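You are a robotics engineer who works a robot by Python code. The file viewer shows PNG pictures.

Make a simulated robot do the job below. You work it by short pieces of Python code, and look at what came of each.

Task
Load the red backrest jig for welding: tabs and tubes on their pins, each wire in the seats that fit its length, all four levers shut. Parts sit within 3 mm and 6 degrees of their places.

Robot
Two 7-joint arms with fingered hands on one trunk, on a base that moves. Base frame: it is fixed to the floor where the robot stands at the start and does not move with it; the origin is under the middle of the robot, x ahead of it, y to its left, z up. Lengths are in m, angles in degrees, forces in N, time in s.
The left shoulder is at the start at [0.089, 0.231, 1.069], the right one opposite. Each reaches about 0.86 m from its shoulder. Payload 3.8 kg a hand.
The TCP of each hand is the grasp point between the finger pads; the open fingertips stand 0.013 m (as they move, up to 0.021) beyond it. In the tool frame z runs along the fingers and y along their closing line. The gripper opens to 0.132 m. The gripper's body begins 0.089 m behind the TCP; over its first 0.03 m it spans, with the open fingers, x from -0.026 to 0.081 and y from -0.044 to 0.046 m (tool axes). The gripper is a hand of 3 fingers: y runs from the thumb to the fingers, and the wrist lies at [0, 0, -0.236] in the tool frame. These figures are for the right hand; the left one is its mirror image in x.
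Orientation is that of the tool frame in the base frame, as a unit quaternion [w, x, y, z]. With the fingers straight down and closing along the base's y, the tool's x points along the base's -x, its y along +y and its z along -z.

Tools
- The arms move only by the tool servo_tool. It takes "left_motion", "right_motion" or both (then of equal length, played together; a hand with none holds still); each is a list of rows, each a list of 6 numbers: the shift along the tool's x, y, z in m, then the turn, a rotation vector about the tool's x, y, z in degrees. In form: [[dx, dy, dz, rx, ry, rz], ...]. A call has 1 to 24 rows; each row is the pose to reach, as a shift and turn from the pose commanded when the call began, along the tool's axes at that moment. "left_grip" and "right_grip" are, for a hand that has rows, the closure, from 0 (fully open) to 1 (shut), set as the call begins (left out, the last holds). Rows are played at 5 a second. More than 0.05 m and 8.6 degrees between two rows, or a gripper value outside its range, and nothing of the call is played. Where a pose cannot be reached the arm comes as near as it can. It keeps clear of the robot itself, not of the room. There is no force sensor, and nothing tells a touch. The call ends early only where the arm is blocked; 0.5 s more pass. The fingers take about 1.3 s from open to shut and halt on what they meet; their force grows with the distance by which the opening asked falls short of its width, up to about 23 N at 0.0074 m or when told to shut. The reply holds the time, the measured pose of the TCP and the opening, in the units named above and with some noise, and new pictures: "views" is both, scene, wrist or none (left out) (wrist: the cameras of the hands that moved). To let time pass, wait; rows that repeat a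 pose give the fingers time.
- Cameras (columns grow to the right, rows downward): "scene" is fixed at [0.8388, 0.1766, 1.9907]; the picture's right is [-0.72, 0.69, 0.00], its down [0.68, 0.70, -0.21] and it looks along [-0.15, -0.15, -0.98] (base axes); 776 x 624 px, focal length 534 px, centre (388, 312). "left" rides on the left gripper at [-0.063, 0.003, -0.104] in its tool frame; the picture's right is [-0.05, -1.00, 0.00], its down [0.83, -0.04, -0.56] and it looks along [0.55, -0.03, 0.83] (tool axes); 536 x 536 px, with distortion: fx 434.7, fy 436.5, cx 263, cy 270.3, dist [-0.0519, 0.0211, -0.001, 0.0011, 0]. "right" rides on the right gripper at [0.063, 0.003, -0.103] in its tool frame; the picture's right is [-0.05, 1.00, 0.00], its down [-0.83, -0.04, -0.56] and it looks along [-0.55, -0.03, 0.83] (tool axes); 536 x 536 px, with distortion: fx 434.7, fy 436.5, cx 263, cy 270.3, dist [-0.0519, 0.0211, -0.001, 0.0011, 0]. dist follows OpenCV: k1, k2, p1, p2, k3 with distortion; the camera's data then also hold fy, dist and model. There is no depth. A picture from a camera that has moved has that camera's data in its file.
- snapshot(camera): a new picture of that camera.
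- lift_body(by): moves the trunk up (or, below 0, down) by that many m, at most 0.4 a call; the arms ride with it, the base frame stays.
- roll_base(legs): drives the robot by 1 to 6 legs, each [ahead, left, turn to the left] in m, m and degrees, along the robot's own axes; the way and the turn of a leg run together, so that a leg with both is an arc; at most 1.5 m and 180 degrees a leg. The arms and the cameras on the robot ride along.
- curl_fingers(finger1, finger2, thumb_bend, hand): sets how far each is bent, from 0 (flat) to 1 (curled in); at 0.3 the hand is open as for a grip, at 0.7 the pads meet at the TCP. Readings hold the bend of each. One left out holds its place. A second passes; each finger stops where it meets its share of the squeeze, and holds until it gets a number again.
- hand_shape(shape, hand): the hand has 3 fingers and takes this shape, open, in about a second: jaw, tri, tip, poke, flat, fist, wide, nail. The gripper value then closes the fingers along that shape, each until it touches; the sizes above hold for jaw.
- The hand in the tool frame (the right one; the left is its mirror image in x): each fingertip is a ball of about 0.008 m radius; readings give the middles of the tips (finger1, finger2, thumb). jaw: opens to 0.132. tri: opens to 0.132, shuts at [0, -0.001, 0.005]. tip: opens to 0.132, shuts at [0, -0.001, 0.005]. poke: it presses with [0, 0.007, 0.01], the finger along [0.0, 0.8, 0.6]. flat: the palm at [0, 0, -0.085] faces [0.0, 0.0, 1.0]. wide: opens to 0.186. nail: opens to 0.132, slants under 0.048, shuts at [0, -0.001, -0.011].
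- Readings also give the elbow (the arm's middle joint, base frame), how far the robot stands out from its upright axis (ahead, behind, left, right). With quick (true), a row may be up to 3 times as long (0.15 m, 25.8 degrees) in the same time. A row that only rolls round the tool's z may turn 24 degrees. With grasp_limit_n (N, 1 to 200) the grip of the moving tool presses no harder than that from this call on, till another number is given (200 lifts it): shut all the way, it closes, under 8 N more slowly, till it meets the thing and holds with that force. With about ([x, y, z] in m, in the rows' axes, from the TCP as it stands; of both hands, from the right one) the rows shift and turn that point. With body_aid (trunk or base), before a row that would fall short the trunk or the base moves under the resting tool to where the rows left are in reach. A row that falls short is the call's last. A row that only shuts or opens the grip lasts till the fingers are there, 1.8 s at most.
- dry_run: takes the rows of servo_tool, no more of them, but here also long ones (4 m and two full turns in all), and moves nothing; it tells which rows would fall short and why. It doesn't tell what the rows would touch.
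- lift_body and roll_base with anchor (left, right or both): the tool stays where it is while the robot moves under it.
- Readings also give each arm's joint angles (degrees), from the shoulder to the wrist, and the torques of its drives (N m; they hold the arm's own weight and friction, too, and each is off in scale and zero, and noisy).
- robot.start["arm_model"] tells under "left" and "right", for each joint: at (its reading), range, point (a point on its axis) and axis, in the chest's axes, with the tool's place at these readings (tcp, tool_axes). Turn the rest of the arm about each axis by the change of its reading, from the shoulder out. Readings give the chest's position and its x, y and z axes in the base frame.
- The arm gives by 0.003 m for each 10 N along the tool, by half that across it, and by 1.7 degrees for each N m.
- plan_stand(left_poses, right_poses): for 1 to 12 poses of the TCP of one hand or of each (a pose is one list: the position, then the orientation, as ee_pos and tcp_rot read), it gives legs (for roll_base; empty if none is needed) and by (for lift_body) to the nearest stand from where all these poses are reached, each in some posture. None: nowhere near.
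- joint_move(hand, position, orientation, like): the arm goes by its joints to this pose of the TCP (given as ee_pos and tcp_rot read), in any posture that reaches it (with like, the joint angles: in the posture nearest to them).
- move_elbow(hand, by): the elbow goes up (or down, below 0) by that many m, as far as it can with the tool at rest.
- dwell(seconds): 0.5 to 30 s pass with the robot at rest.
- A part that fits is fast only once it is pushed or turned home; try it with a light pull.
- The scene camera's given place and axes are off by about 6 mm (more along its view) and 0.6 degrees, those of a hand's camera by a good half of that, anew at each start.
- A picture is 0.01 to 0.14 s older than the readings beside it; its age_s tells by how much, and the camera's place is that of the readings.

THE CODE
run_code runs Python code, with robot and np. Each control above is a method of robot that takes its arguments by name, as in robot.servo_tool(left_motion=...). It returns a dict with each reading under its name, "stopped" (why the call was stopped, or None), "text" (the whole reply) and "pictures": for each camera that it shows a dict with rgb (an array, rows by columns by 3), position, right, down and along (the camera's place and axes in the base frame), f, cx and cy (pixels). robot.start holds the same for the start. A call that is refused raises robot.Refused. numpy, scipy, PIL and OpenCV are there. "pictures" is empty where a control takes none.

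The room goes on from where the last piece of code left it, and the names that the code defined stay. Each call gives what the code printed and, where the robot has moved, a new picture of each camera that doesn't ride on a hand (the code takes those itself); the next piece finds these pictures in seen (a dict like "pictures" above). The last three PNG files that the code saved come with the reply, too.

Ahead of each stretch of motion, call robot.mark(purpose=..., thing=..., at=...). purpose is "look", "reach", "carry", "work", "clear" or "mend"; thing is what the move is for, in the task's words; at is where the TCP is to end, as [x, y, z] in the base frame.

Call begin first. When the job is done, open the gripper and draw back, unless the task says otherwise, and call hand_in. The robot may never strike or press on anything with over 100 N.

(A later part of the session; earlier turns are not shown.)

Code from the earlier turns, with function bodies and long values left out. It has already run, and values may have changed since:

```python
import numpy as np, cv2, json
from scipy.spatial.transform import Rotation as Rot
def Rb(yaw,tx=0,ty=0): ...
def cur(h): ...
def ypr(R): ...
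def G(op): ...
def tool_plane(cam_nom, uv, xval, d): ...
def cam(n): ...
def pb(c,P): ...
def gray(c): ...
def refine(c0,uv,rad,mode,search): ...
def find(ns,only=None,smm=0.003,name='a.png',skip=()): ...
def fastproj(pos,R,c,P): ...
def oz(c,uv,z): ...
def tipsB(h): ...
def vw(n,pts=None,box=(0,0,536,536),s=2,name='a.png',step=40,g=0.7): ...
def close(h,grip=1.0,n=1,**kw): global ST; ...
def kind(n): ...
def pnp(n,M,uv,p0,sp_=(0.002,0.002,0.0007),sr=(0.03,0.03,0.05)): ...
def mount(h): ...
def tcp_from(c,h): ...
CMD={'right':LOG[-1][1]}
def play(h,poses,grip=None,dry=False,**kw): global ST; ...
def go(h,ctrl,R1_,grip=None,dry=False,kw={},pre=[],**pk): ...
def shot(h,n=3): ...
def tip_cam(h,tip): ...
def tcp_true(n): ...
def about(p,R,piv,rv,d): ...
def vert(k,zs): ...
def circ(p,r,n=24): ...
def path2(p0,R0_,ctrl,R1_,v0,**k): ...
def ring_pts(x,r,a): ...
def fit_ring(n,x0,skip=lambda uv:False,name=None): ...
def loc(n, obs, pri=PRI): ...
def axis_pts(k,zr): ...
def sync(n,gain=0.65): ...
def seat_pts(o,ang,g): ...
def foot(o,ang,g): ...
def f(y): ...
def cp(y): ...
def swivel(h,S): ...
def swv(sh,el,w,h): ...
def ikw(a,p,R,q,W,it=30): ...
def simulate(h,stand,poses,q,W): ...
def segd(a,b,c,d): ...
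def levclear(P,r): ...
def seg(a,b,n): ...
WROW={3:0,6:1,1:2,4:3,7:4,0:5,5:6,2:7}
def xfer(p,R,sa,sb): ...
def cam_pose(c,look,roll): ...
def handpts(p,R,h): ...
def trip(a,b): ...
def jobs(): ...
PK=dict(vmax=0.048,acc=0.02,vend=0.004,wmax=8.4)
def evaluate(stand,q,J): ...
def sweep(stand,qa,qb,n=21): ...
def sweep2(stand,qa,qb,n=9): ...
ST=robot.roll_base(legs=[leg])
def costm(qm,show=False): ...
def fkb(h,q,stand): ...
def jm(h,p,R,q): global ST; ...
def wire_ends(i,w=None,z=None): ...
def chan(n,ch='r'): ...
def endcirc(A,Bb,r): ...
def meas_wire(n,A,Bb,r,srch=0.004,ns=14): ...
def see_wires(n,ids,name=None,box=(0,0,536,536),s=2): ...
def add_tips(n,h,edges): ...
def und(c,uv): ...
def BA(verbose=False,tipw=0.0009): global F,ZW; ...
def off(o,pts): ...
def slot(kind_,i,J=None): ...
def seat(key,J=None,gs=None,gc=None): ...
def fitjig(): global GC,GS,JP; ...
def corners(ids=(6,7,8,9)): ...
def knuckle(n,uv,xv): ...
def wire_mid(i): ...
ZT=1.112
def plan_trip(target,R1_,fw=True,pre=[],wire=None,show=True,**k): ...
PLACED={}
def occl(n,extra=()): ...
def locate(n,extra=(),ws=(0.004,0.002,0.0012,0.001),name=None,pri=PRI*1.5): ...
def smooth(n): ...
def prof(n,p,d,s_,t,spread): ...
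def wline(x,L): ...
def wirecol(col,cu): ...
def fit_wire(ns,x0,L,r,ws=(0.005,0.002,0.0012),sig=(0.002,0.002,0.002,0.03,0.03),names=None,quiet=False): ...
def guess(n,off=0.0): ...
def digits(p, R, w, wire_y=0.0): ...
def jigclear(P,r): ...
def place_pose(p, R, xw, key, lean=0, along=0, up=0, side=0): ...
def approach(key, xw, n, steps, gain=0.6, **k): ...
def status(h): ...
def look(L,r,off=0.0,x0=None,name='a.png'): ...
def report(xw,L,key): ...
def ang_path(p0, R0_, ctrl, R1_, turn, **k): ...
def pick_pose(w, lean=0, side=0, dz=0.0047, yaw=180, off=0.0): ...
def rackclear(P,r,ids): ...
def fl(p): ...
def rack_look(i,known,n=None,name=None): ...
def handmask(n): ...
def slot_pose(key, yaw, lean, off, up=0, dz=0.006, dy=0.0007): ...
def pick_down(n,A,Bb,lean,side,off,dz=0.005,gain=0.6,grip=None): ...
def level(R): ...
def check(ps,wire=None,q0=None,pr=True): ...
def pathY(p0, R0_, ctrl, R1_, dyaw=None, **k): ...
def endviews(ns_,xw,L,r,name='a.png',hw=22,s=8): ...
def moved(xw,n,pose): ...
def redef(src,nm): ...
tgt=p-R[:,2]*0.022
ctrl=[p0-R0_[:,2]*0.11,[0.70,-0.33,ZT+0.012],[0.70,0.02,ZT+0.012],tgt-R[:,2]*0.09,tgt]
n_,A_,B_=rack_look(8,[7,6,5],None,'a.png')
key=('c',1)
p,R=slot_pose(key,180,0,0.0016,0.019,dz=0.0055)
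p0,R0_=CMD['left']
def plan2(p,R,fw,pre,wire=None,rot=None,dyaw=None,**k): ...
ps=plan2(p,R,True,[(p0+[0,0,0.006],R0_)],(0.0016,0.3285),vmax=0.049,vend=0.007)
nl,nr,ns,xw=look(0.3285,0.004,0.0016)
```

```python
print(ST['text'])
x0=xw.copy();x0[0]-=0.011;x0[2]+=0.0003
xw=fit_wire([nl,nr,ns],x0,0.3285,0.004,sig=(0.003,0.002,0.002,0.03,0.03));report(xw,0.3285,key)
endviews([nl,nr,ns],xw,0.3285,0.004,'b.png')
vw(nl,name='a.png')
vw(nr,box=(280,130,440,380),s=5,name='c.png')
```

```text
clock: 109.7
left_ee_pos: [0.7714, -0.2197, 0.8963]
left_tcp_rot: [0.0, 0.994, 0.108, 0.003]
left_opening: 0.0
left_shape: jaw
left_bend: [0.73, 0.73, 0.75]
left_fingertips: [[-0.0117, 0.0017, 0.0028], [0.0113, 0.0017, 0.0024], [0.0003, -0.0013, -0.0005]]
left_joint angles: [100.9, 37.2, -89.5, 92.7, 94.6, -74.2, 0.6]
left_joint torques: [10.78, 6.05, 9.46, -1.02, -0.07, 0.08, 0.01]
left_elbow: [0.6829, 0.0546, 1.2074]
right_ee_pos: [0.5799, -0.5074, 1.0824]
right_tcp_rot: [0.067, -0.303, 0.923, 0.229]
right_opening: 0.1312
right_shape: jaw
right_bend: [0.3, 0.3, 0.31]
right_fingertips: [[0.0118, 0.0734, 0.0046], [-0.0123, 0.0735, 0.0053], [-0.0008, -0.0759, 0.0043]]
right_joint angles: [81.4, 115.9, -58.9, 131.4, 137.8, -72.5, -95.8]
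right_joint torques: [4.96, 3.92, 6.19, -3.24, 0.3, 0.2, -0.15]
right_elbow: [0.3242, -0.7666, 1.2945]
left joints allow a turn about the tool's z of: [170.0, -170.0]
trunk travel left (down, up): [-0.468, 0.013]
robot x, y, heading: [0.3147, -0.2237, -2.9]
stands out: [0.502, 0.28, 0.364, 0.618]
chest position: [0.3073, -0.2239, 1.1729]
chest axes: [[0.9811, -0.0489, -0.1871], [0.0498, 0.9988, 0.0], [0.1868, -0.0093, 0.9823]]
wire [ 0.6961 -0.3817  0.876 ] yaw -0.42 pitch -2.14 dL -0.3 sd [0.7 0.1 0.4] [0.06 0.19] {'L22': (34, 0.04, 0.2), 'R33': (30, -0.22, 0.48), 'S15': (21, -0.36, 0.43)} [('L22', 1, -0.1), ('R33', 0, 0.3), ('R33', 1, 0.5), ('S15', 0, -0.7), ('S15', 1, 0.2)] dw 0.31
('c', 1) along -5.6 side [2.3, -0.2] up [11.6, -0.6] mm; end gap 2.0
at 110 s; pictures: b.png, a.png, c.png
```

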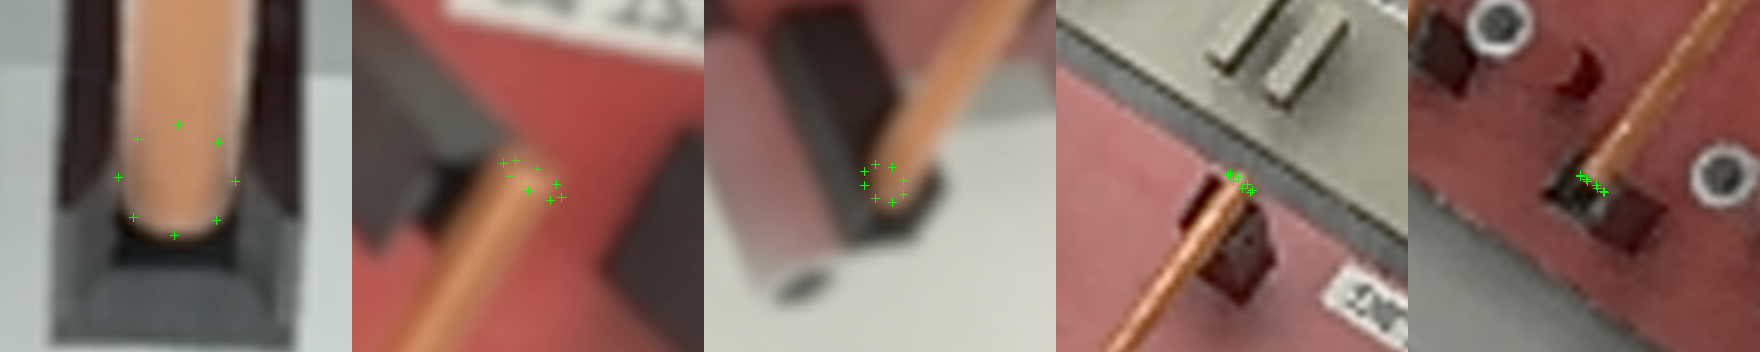

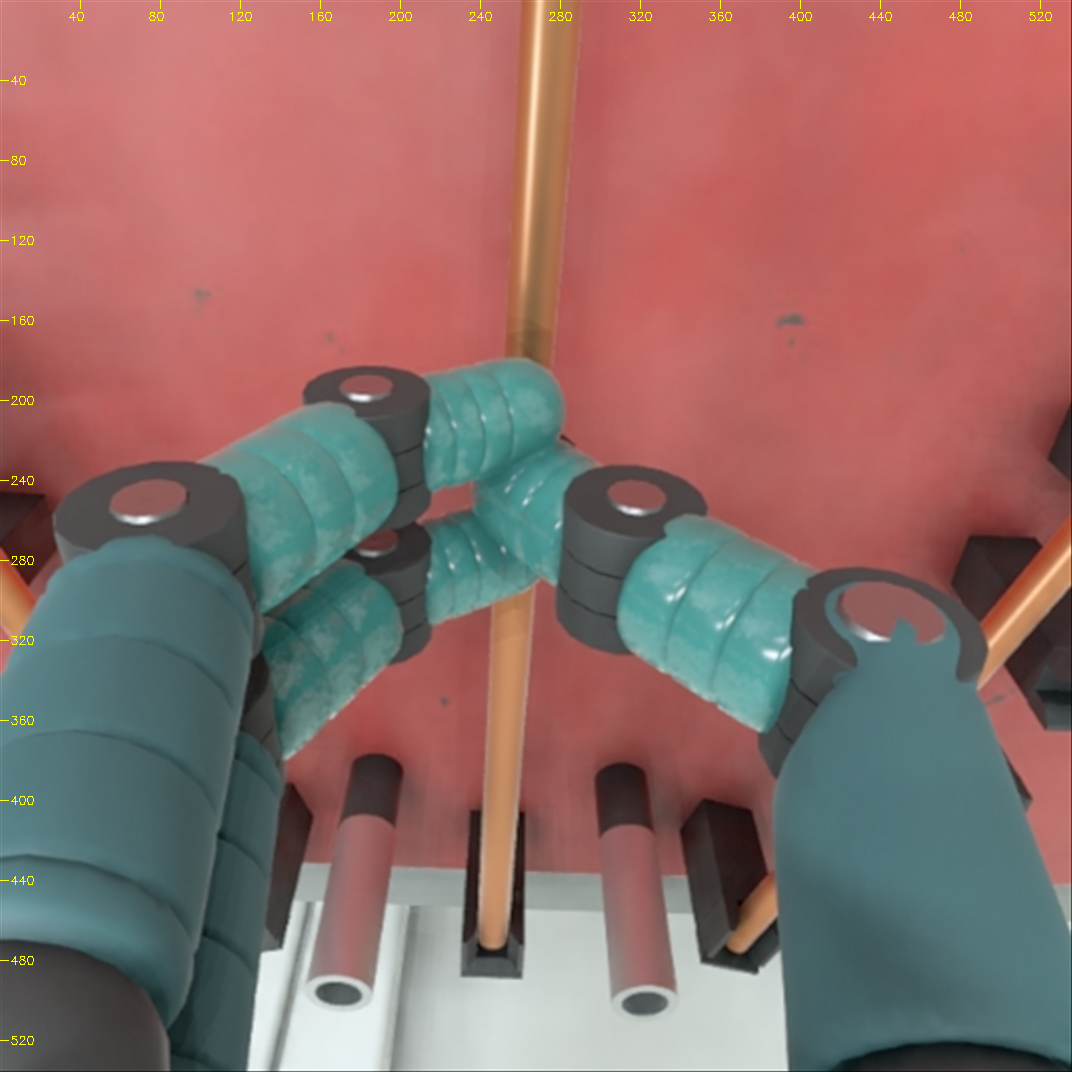

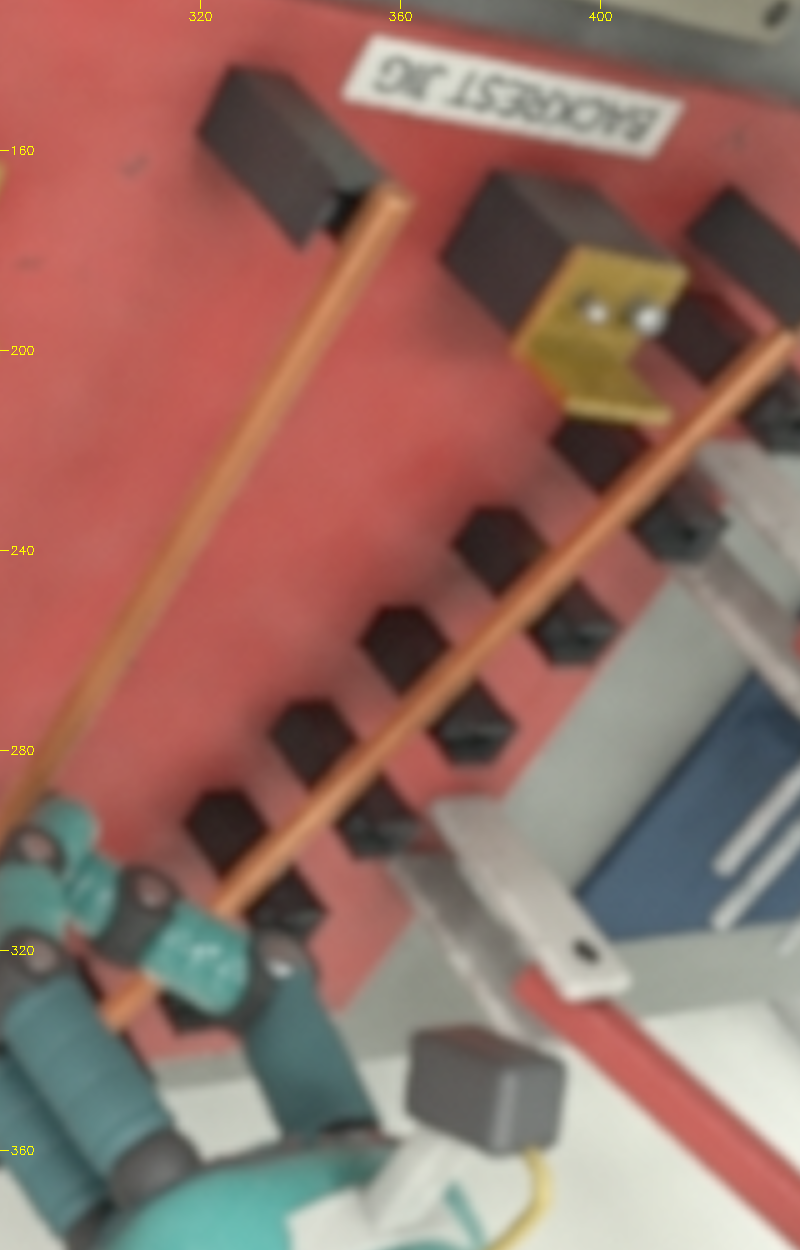

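```python
p,R=tcp_true(nl);pc,Rc_=CMD['left']
CMD['left']=(pc+0.6*(p-pc),Rc_)
A_,B_=wline(xw,0.3285);d=(B_-A_)/0.3285
Re=Rot.from_euler('z',np.degrees(xw[3]),degrees=True).as_matrix()@Rot.from_euler('y',1.0,degrees=True).as_matrix()@Rb(180)
pe=xw[:3]+d*0.002-Re[:,2]*0.0022
print(pe,Re[:,0],d)
ps=[(p+(pe-p)*[f_,f_,g_],Re if f_>0.5 else R) for f_,g_ in((0.3,0),(0.8,0.05),(1,0.3),(1,0.7),(1,0.95),(1,1))]
robot.mark(purpose='mend',thing='third copper wire, lying on the end wall of its seat',at=fl(pe))
play('left',ps,G(0.016))
nl,nr,ns,xw=look(0.3285,0.004,x0=xw);report(xw,0.3285,key)
```

```text
[ 0.6982 -0.3818  0.8781] [ 0.9998 -0.0074 -0.0175] [ 0.9993 -0.0074 -0.0374]
left t 111.3 tcp [ 0.6978 -0.3819  0.8772] rpy [  0.26  -0.83 179.56] open 0.0162 elbow [ 0.679 -0.096  1.197] q [99.0, 36.3, -89.9, 92.4, 93.7, -73.0, 0.4] stopped None
  miss mm [-0.4 -0.1 -0.9] 6 rows
L23 tcp by camera [ 0.6989 -0.3824  0.8774] [  0.27  -0.95 179.5 ] - cmd [ 0.7 -0.6 -0.7]
locate L23 29 edges rms 0.32 d [ 0.7 -0.2  0.9  0.1 -0.4 -1.8] sd [0.5 0.5 0.6 1.8 1.8 2. ] bias -0.1
locate R34 128 edges rms 0.2 d [-2.5 -0.2 -1.8  0.4  2.2  0.7] sd [0.7 0.7 0.6 1.2 1.4 1. ] bias 0.22
wire [ 0.696  -0.3822  0.8762] yaw -0.28 pitch -2.27 dL -0.2 sd [0.7 0.1 0.4] [0.06 0.17] {'L23': (46, 0.03, 0.22), 'R34': (25, -0.04, 0.48), 'S16': (23, -0.35, 0.43)} [('L23', 1, -0.1), ('R34', 0, 0.2), ('R34', 1, 0.4), ('S16', 0, -0.7), ('S16', 1, 0.2)] dw 0.17
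in tool [-167.3    0.8   -3.3] [161.1  -0.    4.2]
('c', 1) along -5.7 side [1.5, -0.3] up [12.2, -0.8] mm; end gap 2.0
at 111 s; pictures: scene, a.png
```

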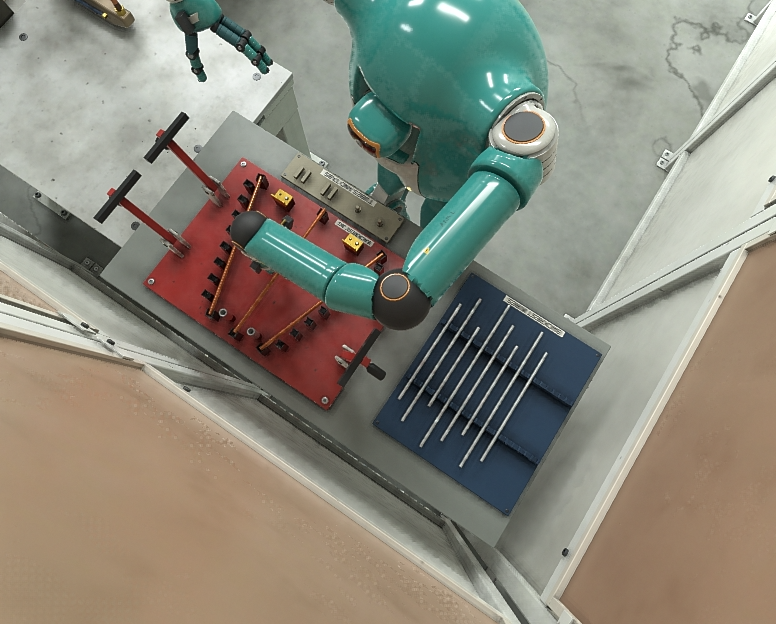

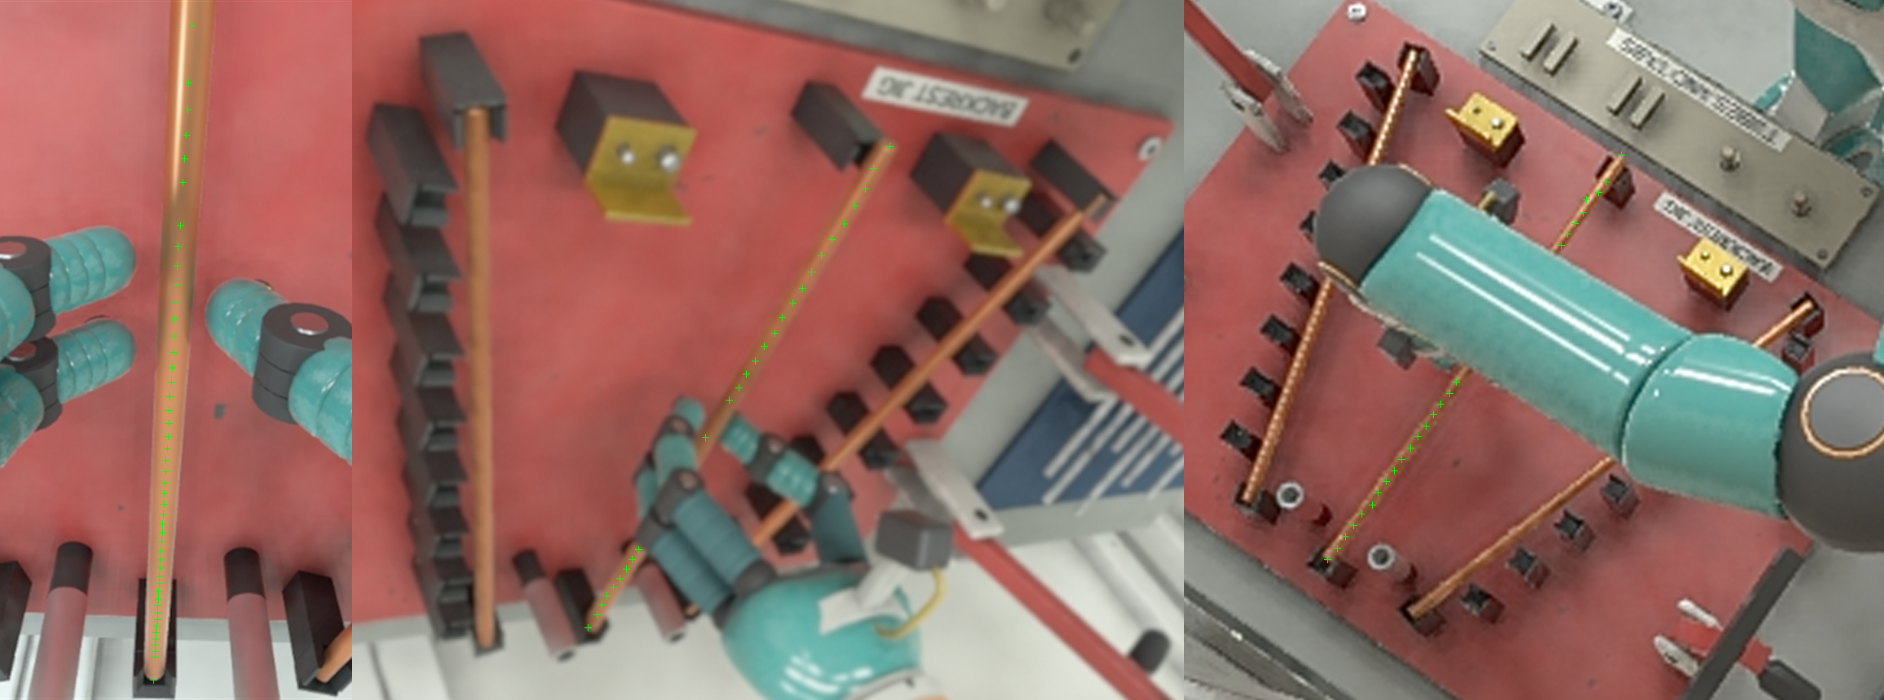

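```python
close('left',1.0,2,grasp_limit_n=10)
print(ST['left_bend'])
nl,nr,ns,xw=look(0.3285,0.004,x0=xw);report(xw,0.3285,key)
vw(nl,box=(100,100,420,400),s=3,name='b.png')
```

```text
left t 112.6 tcp [ 0.6978 -0.3817  0.8768] rpy [  0.14  -0.82 179.56] open 0.0043 elbow [ 0.679 -0.096  1.197] q [99.0, 36.3, -89.9, 92.4, 93.7, -73.0, 0.4] stopped None
 tips [[-0.0121, 0.0094, 0.0043], [0.0113, 0.0092, 0.005], [-0.0006, -0.0102, 0.0039]]
[0.69, 0.69, 0.68]
L24 tcp by camera [ 0.699  -0.3823  0.8771] [  0.24  -0.95 179.51] - cmd [ 0.8 -0.5 -1. ]
locate L24 28 edges rms 0.31 d [ 0.8 -0.2  0.9  0.2 -0.4 -1.3] sd [0.5 0.5 0.6 1.9 1.8 1.9] bias -0.11
locate R35 128 edges rms 0.17 d [-2.5 -0.2 -1.9  0.6  1.9  0.9] sd [0.7 0.7 0.6 1.2 1.4 1. ] bias 0.2
wire [ 0.6962 -0.3825  0.8763] yaw -0.27 pitch -2.19 dL 0.1 sd [0.5 0.1 0.4] [0.06 0.16] {'L24': (37, 0.05, 0.19), 'R35': (25, -0.15, 0.47), 'S17': (22, -0.44, 0.46)} [('L24', 1, -0.0), ('R35', 0, 0.1), ('R35', 1, -0.1), ('S17', 0, -0.7), ('S17', 1, 0.0)] dw 0.23
in tool [-167.2    1.5   -3.6] [161.2   0.5   3.5]
('c', 1) along -5.5 side [1.2, -0.5] up [12.1, -0.5] mm; end gap 2.0
at 113 s; pictures: scene, a.png, b.png
```

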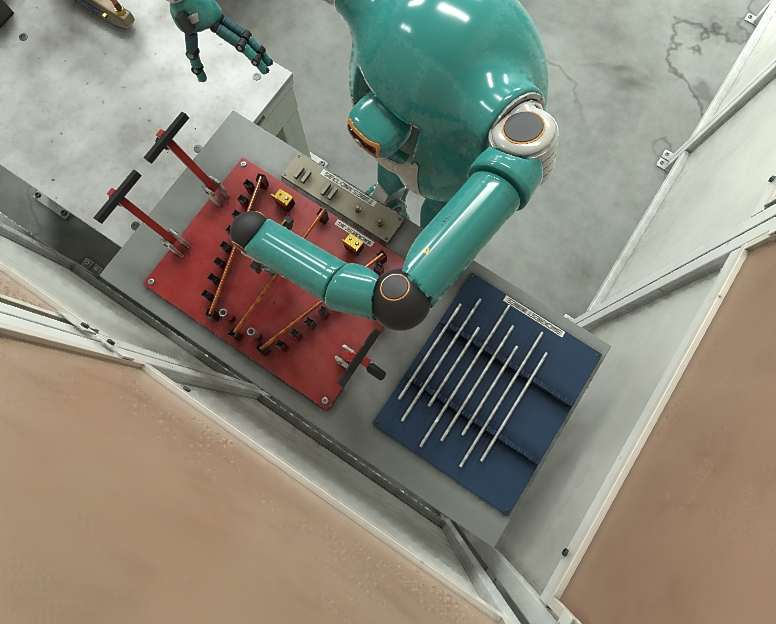

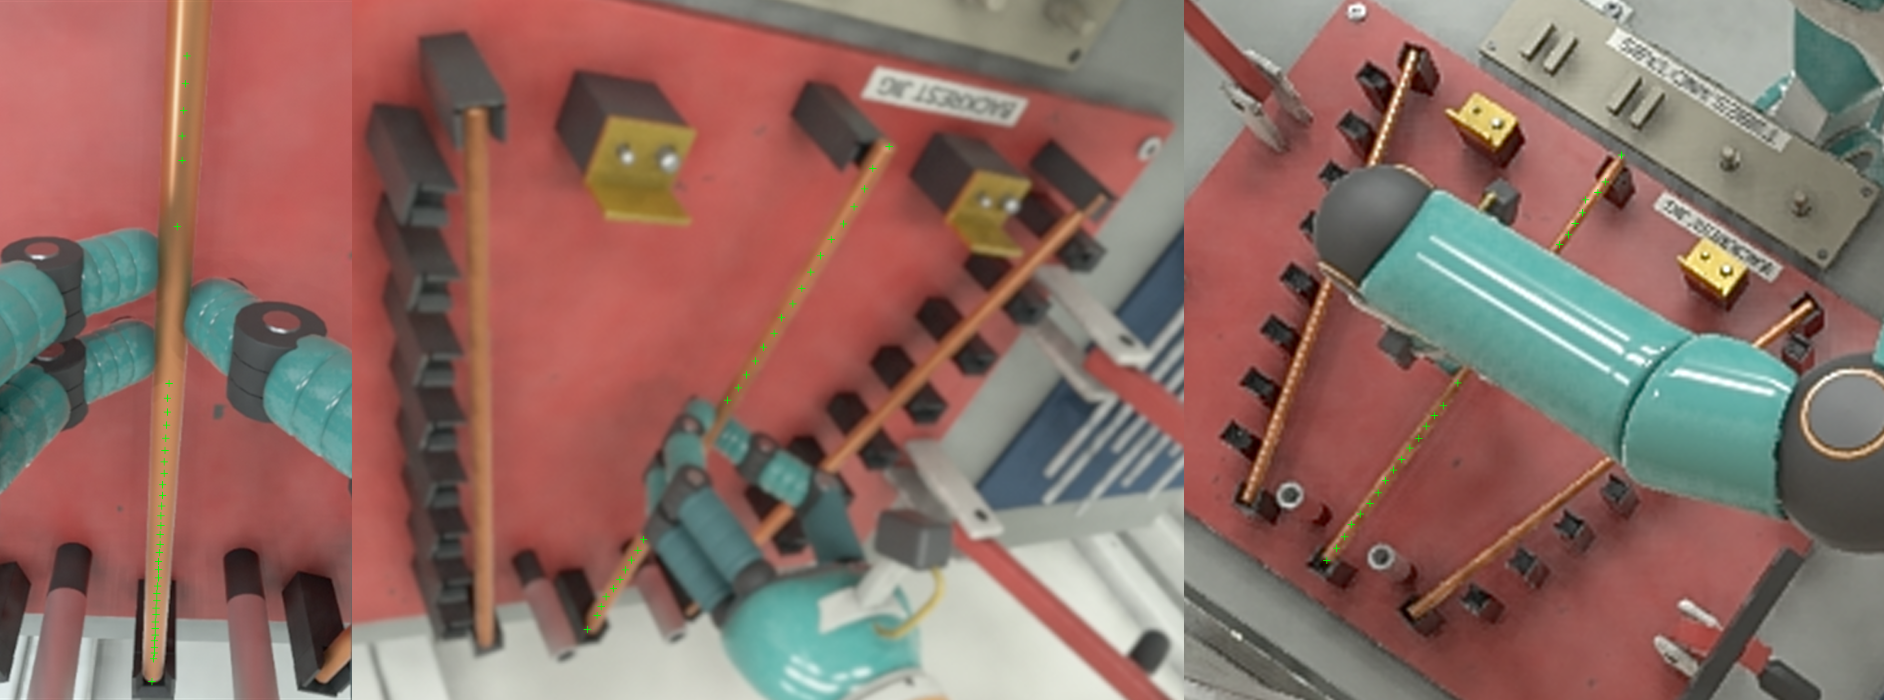

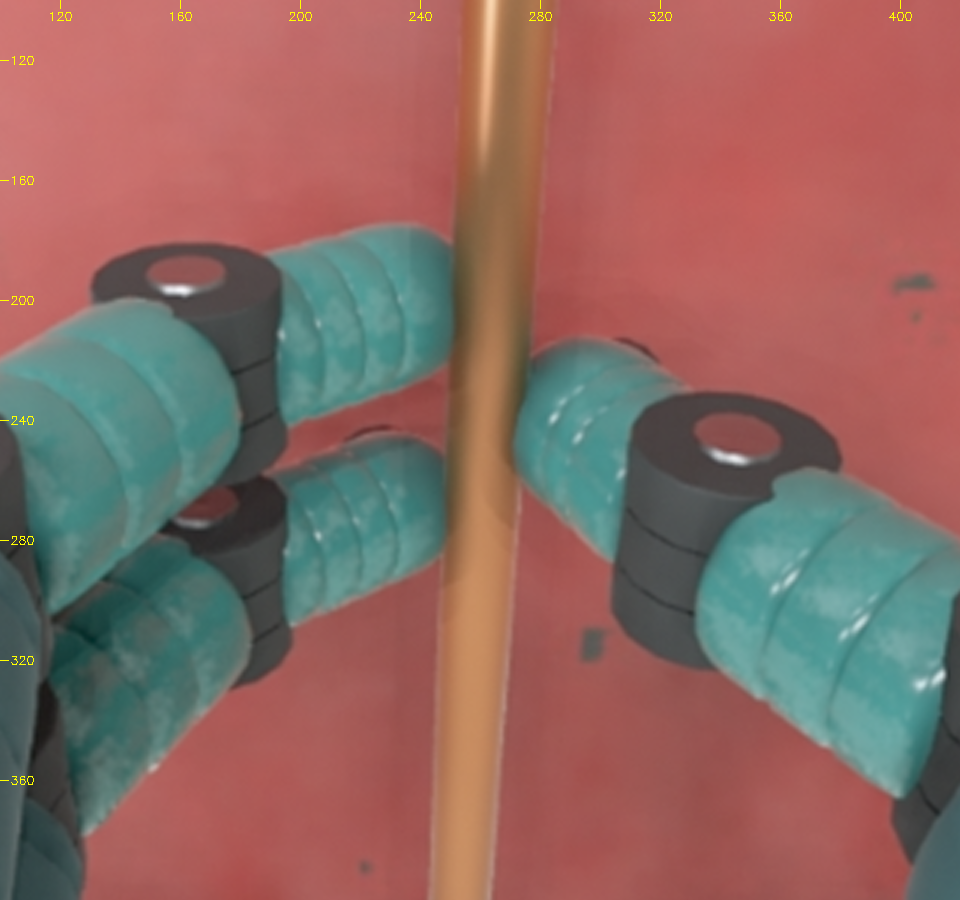

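```python
p,R=tcp_true(nl);pc,Rc_=CMD['left'];CMD['left']=(pc+0.5*(p-pc),(Rot.from_matrix(R@Rc_.T)**0.5).as_matrix()@Rc_)
xw2=xw.copy();xw2[4]=np.radians(-1.9);xw2[2]-=0.0007
pe,Re=place_pose(p,R,xw2,key,up=0.0);Q=Rot.from_matrix(Re@R.T);we=pe+Re@R.T@(xw2[:3]-p);print((we-xw2[:3])*1000,Q.as_rotvec(degrees=True))
ps=[]
for fs,fr,up in((0.2,0,0.0068),(0.8,0,0.0068),(1,0.2,0.0056),(1,0.65,0.0028),(1,1,0.0006)):
    Qf=(Q**fr).as_matrix();w=xw2[:3]+(we-xw2[:3])*fs;w[2]=we[2]+up;ps.append((w+Qf@(p-xw2[:3]),Qf@R))
x0=moved(xw2,nl,ps[-1])
play('left',ps)
print(ST['left_fingertips'])
nl,nr,ns,xw=look(0.3285,0.004,x0=x0);report(xw,0.3285,key)
endviews([nl,nr,ns],xw,0.3285,0.004,'b.png')
```

```text
[ 5.525  -0.3201 -5.1228] [ 0.0009 -1.9     0.2967]
left t 114.1 tcp [ 0.7032 -0.3836  0.8717] rpy [  0.34   1.   179.56] open 0.004 elbow [ 0.682 -0.096  1.2  ] q [99.7, 36.1, -91.9, 92.8, 92.2, -71.2, 1.6] stopped None
  miss mm [-1.5 -1.8 -0.1] 5 rows
[[-0.0121, 0.0094, 0.0043], [0.0113, 0.0092, 0.005], [-0.0006, -0.0102, 0.0039]]
L25 tcp by camera [ 0.7032 -0.3828  0.8724] [  0.41   0.95 179.63] - cmd [-1.6 -1.1  0.6]
locate L25 33 edges rms 0.33 d [ 1.1  0.2  1.8  0.  -0.3 -1.5] sd [0.5 0.5 0.6 1.8 1.8 2. ] bias -0.08
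locate R36 128 edges rms 0.21 d [-2.4 -0.2 -1.8  0.4  2.   0.7] sd [0.7 0.6 0.6 1.2 1.4 1.1] bias 0.2
wire [ 0.7016 -0.3827  0.8715] yaw 0.17 pitch -0.58 dL -0.1 sd [0.7 0.1 0.4] [0.06 0.16] {'L25': (37, 0.04, 0.22), 'R36': (25, -0.2, 0.44), 'S18': (18, -0.4, 0.41)} [('L25', 1, 0.0), ('R36', 0, 0.1), ('R36', 1, -0.3), ('S18', 0, -0.5), ('S18', 1, 0.4)] dw 0.19
in tool [-166.9    2.5   -5. ] [161.5  -0.4   3.8]
('c', 1) along -0.1 side [-0.4, 0.5] up [2.6, -0.7] mm; end gap 2.0
at 114 s; pictures: scene, a.png, b.png
```

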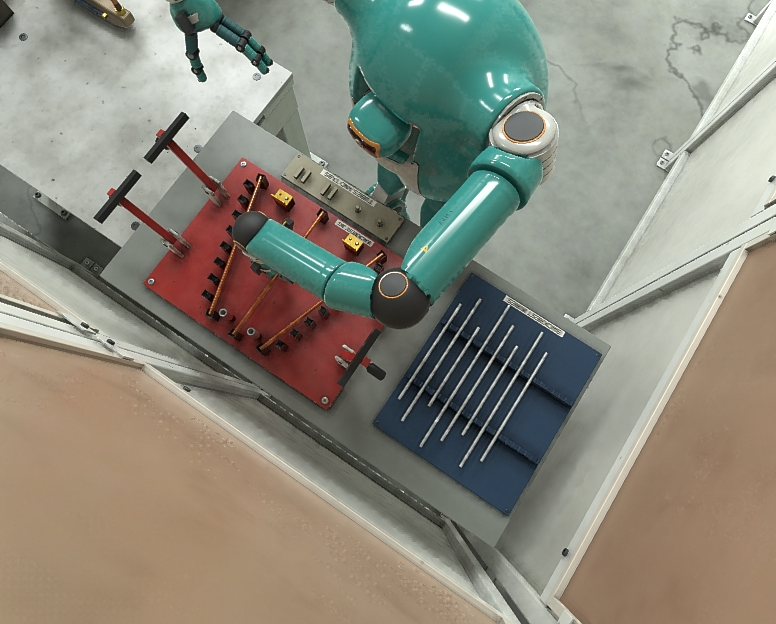

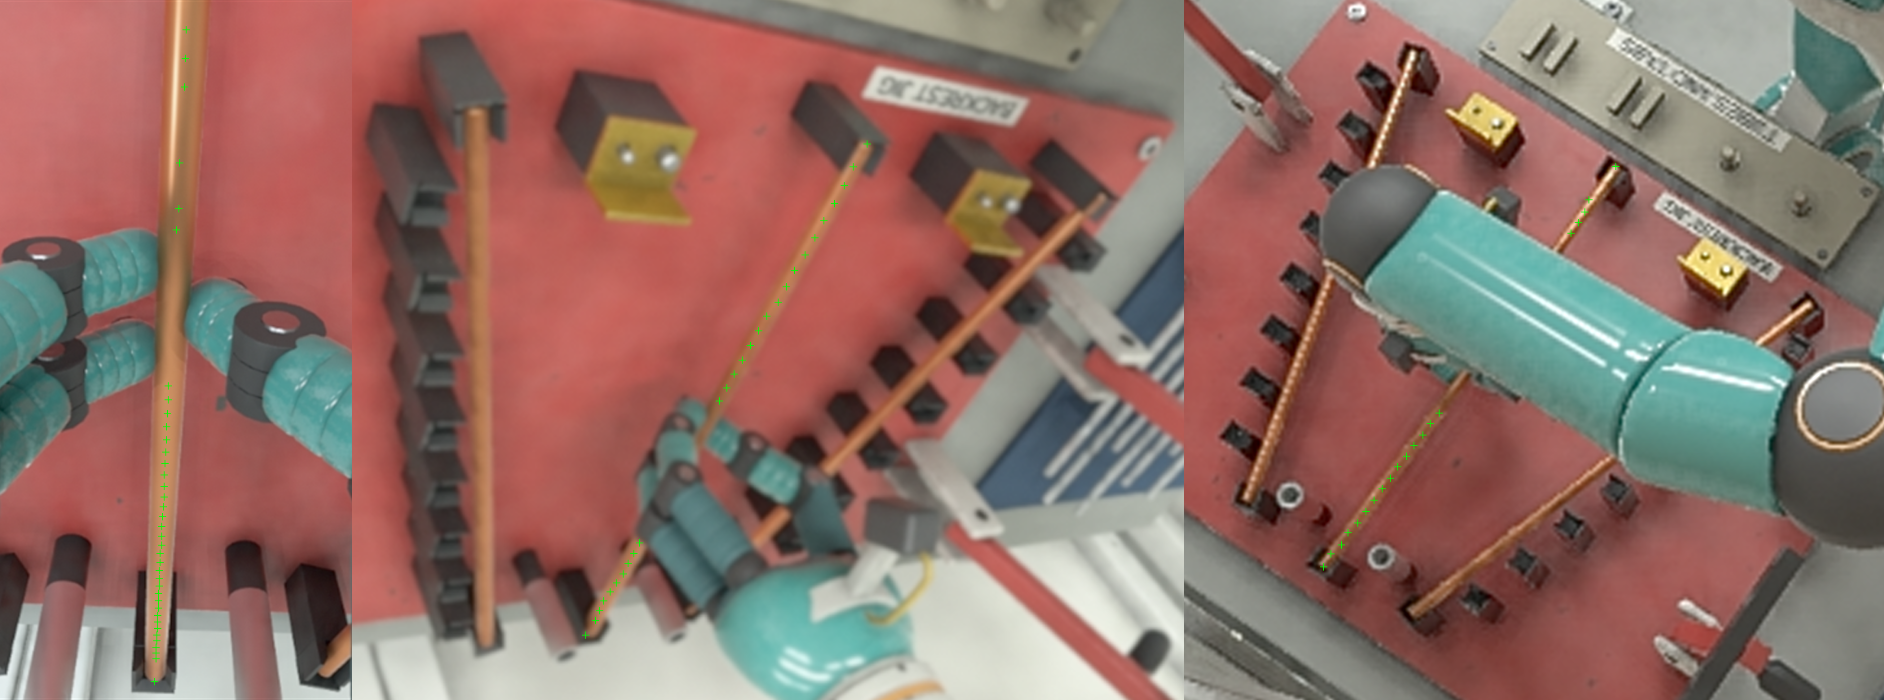

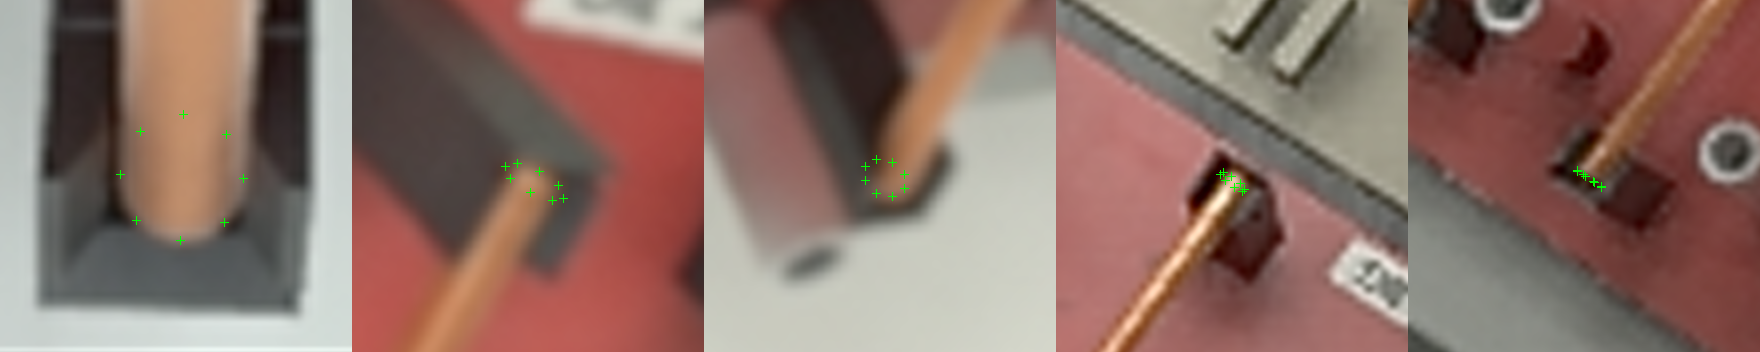

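```python
p0,R0_=CMD['left']
robot.mark(purpose='clear',thing='copper wire in the middle seats',at=fl(p0-R0_[:,2]*0.02))
close('left',G(0.0125),2)
nl,nr,ns,xw=look(0.3285,0.004,x0=xw,name=None);report(xw,0.3285,key)
endviews([nl,nr,ns],xw,0.3285,0.004,'b.png')
PLACED[key]=(*wline(np.r_[slot(*key)[0]+[0,0,0.004],0,0],0.3285),0.004)
for dz in(0.0015,0.0025):
  for lean in(-6,0,4,8):
    p,R=pick_pose(wire_mid(0),lean,-0.0003,dz);P,r=digits(p,R,0.0125)
    print(dz,lean,rackclear(P,r,[0,1]),'lever',levclear(*handpts(p,R,'left')).round(3))
for lean in(0,10,15,20,25):
    out=[]
    for up in np.arange(0,0.0101,0.002):
        p,R=slot_pose(('s',3),270,-lean,0,up,dz=0.002,dy=0.0);wr=(p-R[:,2]*0.236)
        out.append(min(jigclear(*digits(p+[0,e,0],R,0.003))[0] for e in(-0.001,0.001)))
    A,Bb=[slot('s',4)[0]+[0,s*0.13,0.003] for s in(-1,1)];P,r=digits(p-[0,0,0.006],R,0.0125)
    print(lean,wr.round(3),out,'neighbour',((np.hypot(P[:,0]-A[0],P[:,2]-A[2])-r-0.003).min()*1000).round(1))
```

```text
left t 115.2 tcp [ 0.703  -0.3833  0.8719] rpy [  0.34   1.   179.56] open 0.0116 elbow [ 0.682 -0.096  1.2  ] q [99.7, 36.1, -91.9, 92.8, 92.3, -71.2, 1.5] stopped None
 tips [[-0.0118, 0.0138, 0.0052], [0.0117, 0.014, 0.0048], [0.0001, -0.0146, 0.0034]]
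L26 tcp by camera [ 0.703  -0.3827  0.8726] [  0.39   0.93 179.61] - cmd [-1.8 -0.9  0.8]
locate L26 33 edges rms 0.27 d [ 1.1  0.2  1.7  0.  -0.5 -1.7] sd [0.5 0.5 0.6 1.8 1.9 2. ] bias -0.07
locate R37 126 edges rms 0.2 d [-2.4 -0.2 -1.9  0.5  1.7  0.8] sd [0.7 0.7 0.6 1.2 1.4 1.1] bias 0.19
wire [ 0.7013 -0.3829  0.8715] yaw 0.17 pitch -0.59 dL -0.0 sd [0.6 0.1 0.4] [0.06 0.16] {'L26': (47, 0.02, 0.18), 'R37': (24, -0.11, 0.38), 'S19': (16, -0.47, 0.32)} [('L26', 1, -0.1), ('R37', 0, 0.1), ('S19', 0, -0.5), ('S19', 1, 0.3)] dw 0.11
in tool [-166.9    2.8   -4.5] [161.4  -0.2   4.1]
('c', 1) along -0.5 side [-0.5, 0.3] up [2.7, -0.7] mm; end gap 2.0
0.0015 -6 {0: 3.6, 1: 2.4} lever -0.012
0.0015 0 {0: 3.7, 1: 0.9} lever 0.0
0.0015 4 {0: 3.7, 1: 0.0} lever 0.009
0.0015 8 {0: 3.7, 1: -1.3} lever 0.017
0.0025 -6 {0: 3.5, 1: 2.8} lever -0.012
0.0025 0 {0: 3.5, 1: 1.4} lever 0.001
0.0025 4 {0: 3.5, 1: 0.4} lever 0.01
0.0025 8 {0: 3.5, 1: -0.8} lever 0.017
0 [ 0.684 -0.383  1.125] [-6.9, -4.9, -3.0, -1.0, 1.0, 3.0] neighbour 5.8
10 [ 0.725 -0.383  1.122] [-5.1, -3.1, -1.1, 0.9, 2.9, 4.7] neighbour 1.0
15 [ 0.745 -0.383  1.117] [-4.2, -2.2, -0.2, 1.5, 2.7, 4.2] neighbour -1.8
20 [ 0.765 -0.383  1.111] [-3.3, -1.3, 0.0, 1.0, 2.3, 3.6] neighbour -4.5
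25 [ 0.784 -0.383  1.103] [-2.4, -0.9, -0.2, 0.7, 1.8, 3.1] neighbour -6.9
at 115 s; pictures: scene, b.png
```

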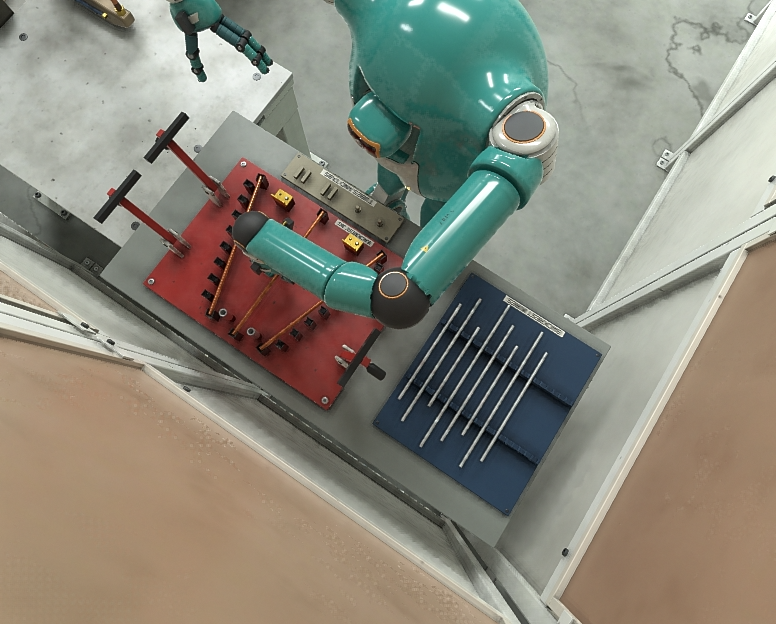

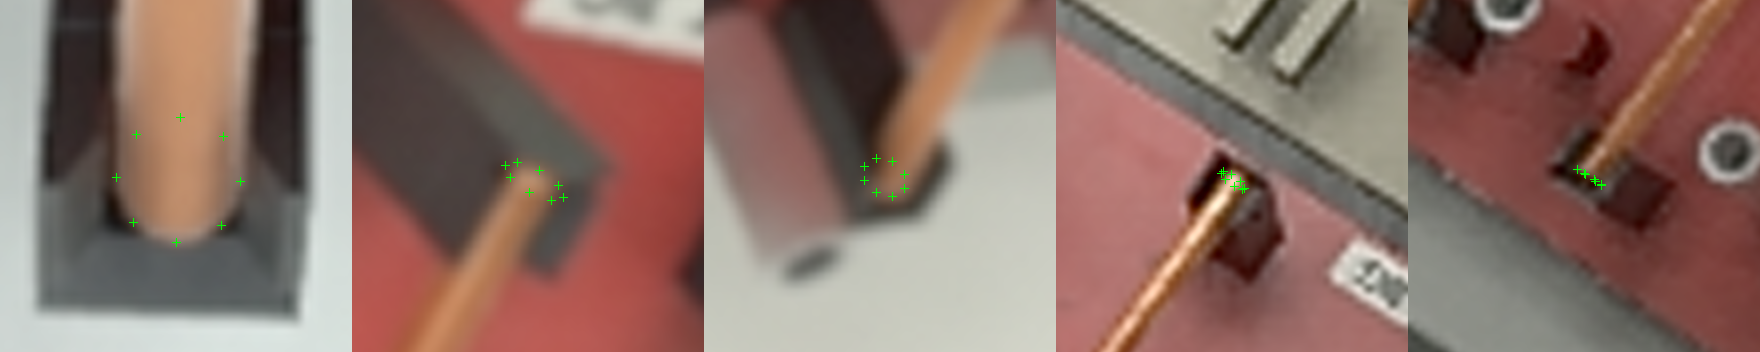

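```python
for lean in(7,10,13,16):
    for op in(0.011,0.0125):
        p,R=pick_pose(wire_mid(7),lean,0.0005,0.002);P,r=digits(p,R,op)
        print(lean,op,rackclear(P,r,[7,6]),'low',(P[:,2]-r).min().round(4),'lever at idx0',levclear(*handpts(*pick_pose(wire_mid(0),lean,0,0.002),'left')).round(3))
LW={i:float(np.linalg.norm(np.subtract(*wire_ends(i)))) for i in range(8)};print({i:(round(LW[i],4),WROW[i],round(2*slot('s',WROW[i])[2]-LW[i],4)) for i in range(8)})
sv=CMD['left'];q=ST['left_joint angles']
for yaw in(270,90):
  print('yaw',yaw);pc,Rc_=sv;q=np.array(ST['left_joint angles'])
  for i in range(7,-1,-1):
    p,R=pick_pose(wire_mid(i),13,0,0.002);tgt=p-R[:,2]*0.02
    pre=[(pc-Rc_[:,2]*0.008,Rc_)]
    ps=pre+pathY(pre[-1][0],Rc_,trip(pre[-1][0],tgt),R,rot=(0.1,0.85),vmax=0.049,acc=0.02,vend=0.007,wmax=8.4)
    o=check(ps,None,q);q=o[-1][0]
    pc,Rc_=slot_pose(('s',WROW[i]),yaw,-7 if yaw==270 else 7,0,0.019,dz=0.002,dy=0)
    pre=[(p+[0,0,0.007],R)]
    ps=pre+pathY(pre[-1][0],R,trip(pre[-1][0],pc),Rc_,rot=(0.28,0.85),vmax=0.049,acc=0.02,vend=0.007,wmax=8.4)
    print('   ',end='');o=check(ps,(0,LW[i]),q);q=o[-1][0]
```

```text
7 0.011 {7: 2.0, 6: 1.8} low 0.8408 lever at idx0 0.015
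7 0.0125 {7: 2.8, 6: 1.2} low 0.8407 lever at idx0 0.015
10 0.011 {7: 2.0, 6: 2.6} low 0.84 lever at idx0 0.021
10 0.0125 {7: 2.8, 6: 2.1} low 0.8399 lever at idx0 0.021
13 0.011 {7: 2.0, 6: 3.5} low 0.8393 lever at idx0 0.026
13 0.0125 {7: 2.8, 6: 3.0} low 0.8392 lever at idx0 0.026
16 0.011 {7: 2.0, 6: 4.3} low 0.8386 lever at idx0 0.032
16 0.0125 {7: 2.8, 6: 3.7} low 0.8384 lever at idx0 0.032
{0: (0.2413, 5, np.float64(0.0061)), 1: (0.3096, 2, np.float64(0.0056)), 2: (0.1979, 7, np.float64(0.0043)), 3: (0.355, 0, np.float64(0.0055)), 4: (0.2875, 3, np.float64(0.0052)), 5: (0.2206, 6, np.float64(0.0042)), 6: (0.3319, 1, np.float64(0.006)), 7: (0.265, 4, np.float64(0.005))}
yaw 270
22 rows err 0.0001 arm 0.066 hand 0.038 wire 1 head 1 wire-wall 1 wall 0.063 marg 20 step 0.0485 1.14 end q [  88.  119. -116.  100.  123.  -54.  -95.]
   23 rows err 0.0003 arm 0.076 hand 0.036 wire 0.039 head 0.159 wire-wall 0.172 wall 0.063 marg 19 step 0.0489 8.4 end q [102.  36. -91.  83. 105. -75.  80.]
22 rows err 0.0003 arm 0.081 hand 0.036 wire 1 head 1 wire-wall 1 wall 0.063 marg 19 step 0.0467 8.01 end q [  87.  119. -114.  105.  119.  -52.  -89.]
   23 rows err 0.0003 arm 0.096 hand 0.038 wire 0.034 head 0.112 wire-wall 0.201 wall 0.063 marg 21 step 0.0488 8.38 end q [106.  37. -95. 105. 103. -68. 100.]
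22 rows err 0.0002 arm 0.1 hand 0.036 wire 1 head 1 wire-wall 1 wall 0.063 marg 20 step 0.0469 8.04 end q [  88.  118. -112.  110.  116.  -51.  -82.]
   23 rows err 0.0002 arm 0.068 hand 0.036 wire 0.038 head 0.192 wire-wall 0.224 wall 0.062 marg 19 step 0.0484 8.32 end q [101.  31. -91.  62. 108. -79.  64.]
21 rows err 0.0003 arm 0.071 hand 0.035 wire 1 head 1 wire-wall 1 wall 0.063 marg 19 step 0.0482 8.27 end q [  87.  117. -110.  114.  112.  -50.  -75.]
   23 rows err 0.0003 arm 0.086 hand 0.037 wire 0.038 head 0.131 wire-wall 0.254 wall 0.063 marg 21 step 0.0476 8.18 end q [104.  37. -94.  91. 106. -71.  86.]
21 rows err 0.0003 arm 0.091 hand 0.036 wire 1 head 1 wire-wall 1 wall 0.064 marg 21 step 0.0472 8.1 end q [  86.  115. -108.  118.  109.  -49.  -67.]
   23 rows err 0.0003 arm 0.105 hand 0.038 wire 0.035 head 0.093 wire-wall 0.284 wall 0.064 marg 22 step 0.048 8.24 end q [109.  35. -97. 110. 103. -64. 107.]
21 rows err 0.0003 arm 0.107 hand 0.037 wire 1 head 1 wire-wall 1 wall 0.065 marg 21 step 0.0476 8.18 end q [  85.  113. -106.  121.  105.  -48.  -60.]
   23 rows err 0.0002 arm 0.063 hand 0.036 wire 0.039 head 0.198 wire-wall 0.313 wall 0.065 marg 20 step 0.0473 8.12 end q [101.  25. -92.  47. 110. -82.  55.]
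21 rows err 0.0003 arm 0.066 hand 0.027 wire 1 head 1 wire-wall 1 wall 0.068 marg 18 step 0.047 8.06 end q [  85.  110. -104.  124.  102.  -48.  -52.]
   22 rows err 0.0003 arm 0.095 hand 0.024 wire 0.038 head 0.114 wire-wall 0.339 wall 0.068 marg 18 step 0.0489 8.39 end q [107.  37. -97.  98. 106. -68.  93.]
21 rows err 0.0003 arm 0.077 hand 0.006 wire 1 head 1 wire-wall 1 wall 0.068 marg 16 step 0.0465 7.99 end q [  86.  107. -103.  127.   98.  -48.  -44.]
   23 rows err 0.0002 arm 0.07 hand 0.007 wire 0.038 head 0.178 wire-wall 0.339 wall 0.068 marg 16 step 0.0468 8.03 end q [103.  34. -95.  74. 110. -75.  72.]
yaw 90
22 rows err 0.0001 arm 0.066 hand 0.038 wire 1 head 1 wire-wall 1 wall 0.063 marg 20 step 0.0485 1.14 end q [  88.  119. -116.  100.  123.  -54.  -95.]
   23 rows err 0.0002 arm 0.061 hand 0.038 wire 0.039 head 0.243 wire-wall 0.172 wall 0.063 marg 17 step 0.0489 8.4 end q [ 98.  37. -85.  96.  85. -78. -85.]
22 rows err 0.0001 arm 0.066 hand 0.037 wire 1 head 1 wire-wall 1 wall 0.065 marg 16 step 0.0467 8.0 end q [  83.  119. -110.  105.  120.  -52.  -89.]
   23 rows err 0.0003 arm 0.066 hand 0.037 wire 0.033 head 0.168 wire-wall 0.201 wall 0.064 marg 16 step 0.0488 8.38 end q [ 99.  34. -86. 114.  81. -81. -64.]
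22 rows err 0.0003 arm 0.071 hand 0.036 wire 1 head 1 wire-wall 1 wall 0.066 marg 16 step 0.0469 8.04 end q [  80.  118. -105.  110.  117.  -50.  -82.]
   23 rows err 0.0002 arm 0.045 hand 0.036 wire 0.039 head 0.264 wire-wall 0.224 wall 0.066 marg 13 step 0.0484 8.32 end q [ 94.  35. -80.  79.  83. -81. -99.]
21 rows err 0.0003 arm 0.049 hand 0.036 wire 1 head 1 wire-wall 1 wall 0.069 marg 12 step 0.0482 8.27 end q [ 73. 117. -98. 114. 115. -48. -75.]
   23 rows err 0.0002 arm 0.036 hand 0.036 wire 0.038 head 0.215 wire-wall 0.254 wall 0.069 marg 12 step 0.0476 8.18 end q [ 92.  36. -78. 102.  79. -85. -79.]
21 rows err 0.0003 arm 0.041 hand 0.036 wire 1 head 1 wire-wall 1 wall 0.072 marg 11 step 0.0472 8.1 end q [ 66. 115. -89. 118. 112. -47. -68.]
   23 rows err 0.0002 arm 0.027 hand 0.037 wire 0.035 head 0.14 wire-wall 0.284 wall 0.072 marg 9 step 0.048 8.24 end q [ 92.  31. -78. 118.  77. -90. -58.]
21 rows err 0.0001 arm 0.032 hand 0.036 wire 1 head 1 wire-wall 1 wall 0.075 marg 9 step 0.0477 8.19 end q [ 59. 113. -79. 121. 108. -47. -60.]
   23 rows err 0.0001 arm 0.013 hand 0.036 wire 0.039 head 0.255 wire-wall 0.313 wall 0.075 marg 4 step 0.0473 8.12 end q [  89.   30.  -68.   69.   75.  -87. -108.]
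21 rows err 0.0003 arm 0.017 hand 0.027 wire 1 head 1 wire-wall 1 wall 0.076 marg 3 step 0.047 8.06 end q [ 47. 110. -64. 124. 104. -48. -52.]
   22 rows err 0.0002 arm -0.013 hand 0.024 wire 0.038 head 0.192 wire-wall 0.339 wall 0.076 marg 0 step 0.0489 8.39 end q [ 82.  32. -67. 108.  71. -97. -75.]
21 rows err 0.0003 arm -0.009 hand 0.006 wire 1 head 1 wire-wall 1 wall 0.076 marg 0 step 0.0466 7.99 end q [ 38. 106. -51. 126. 100. -52. -44.]
   23 rows err 0.0002 arm -0.002 hand 0.007 wire 0.039 head 0.252 wire-wall 0.339 wall 0.075 marg 0 step 0.0468 8.03 end q [ 84.  33. -65.  88.  71. -93. -95.]
at 115 s; pictures: none, as the robot has not moved
```

```python
def to_rack(i,lean=10,**k):
    p0,R0_=CMD['left'];p,R=pick_pose(wire_mid(i),lean,0.0003,0.002);tgt=p-R[:,2]*0.021
    pk=dict(rot=(0.1,0.85),vmax=0.049,acc=0.02,vend=0.007,wmax=8.4);pk.update(k)
    ps=plan2(tgt,R,False,[(p0-R0_[:,2]*0.007,R0_)],**pk);assert len(ps)<=24
    robot.mark(purpose='reach',thing='steel wire, %d mm long'%round(LW[i]*1000),at=fl(p))
    play('left',ps)
    return rack_look(i,[j for j in range(i-1,max(-1,i-4),-1)],None,'a.png')
n_,A_,B_=to_rack(7)
```

```text
22 rows err 0.0 arm 0.066 hand 0.038 wire 1 head 1 wire-wall 1 wall 0.063 marg 20 step 0.0485 0.87 end q [  88.  119. -114.  102.  118.  -54.  -90.]
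left t 120.1 tcp [0.6634 0.1915 0.8773] rpy [  10.17    0.14 -179.81] open 0.0127 elbow [0.417 0.235 1.278] q [85.2, 118.8, -111.7, 102.0, 118.2, -53.5, -89.7] stopped None
  miss mm [ 1.9 -2.1  2.1] 22 rows
L27 tcp by camera [0.6634 0.1908 0.8768] [  10.09    0.17 -179.87] - cmd [ 2.  -2.7  1.6]
L27 cam d [ 1.1  1.1 -0.2 -0.7 -0.3  0.7] wire d [ 0.1  0.1 -0.2] others [-0.1  0.1  0.  -0.1 -0.3 -0.  -0.   0.2 -0. ] {7: (23, 0.13), 6: (23, 0.32), 5: (20, 0.23), 4: (11, 0.46)} [0.1 0.1]
 wire in tool [-135.6   -1.6   24.4] [129.4  -1.6  25.4]
at 120 s; pictures: scene, a.png
```

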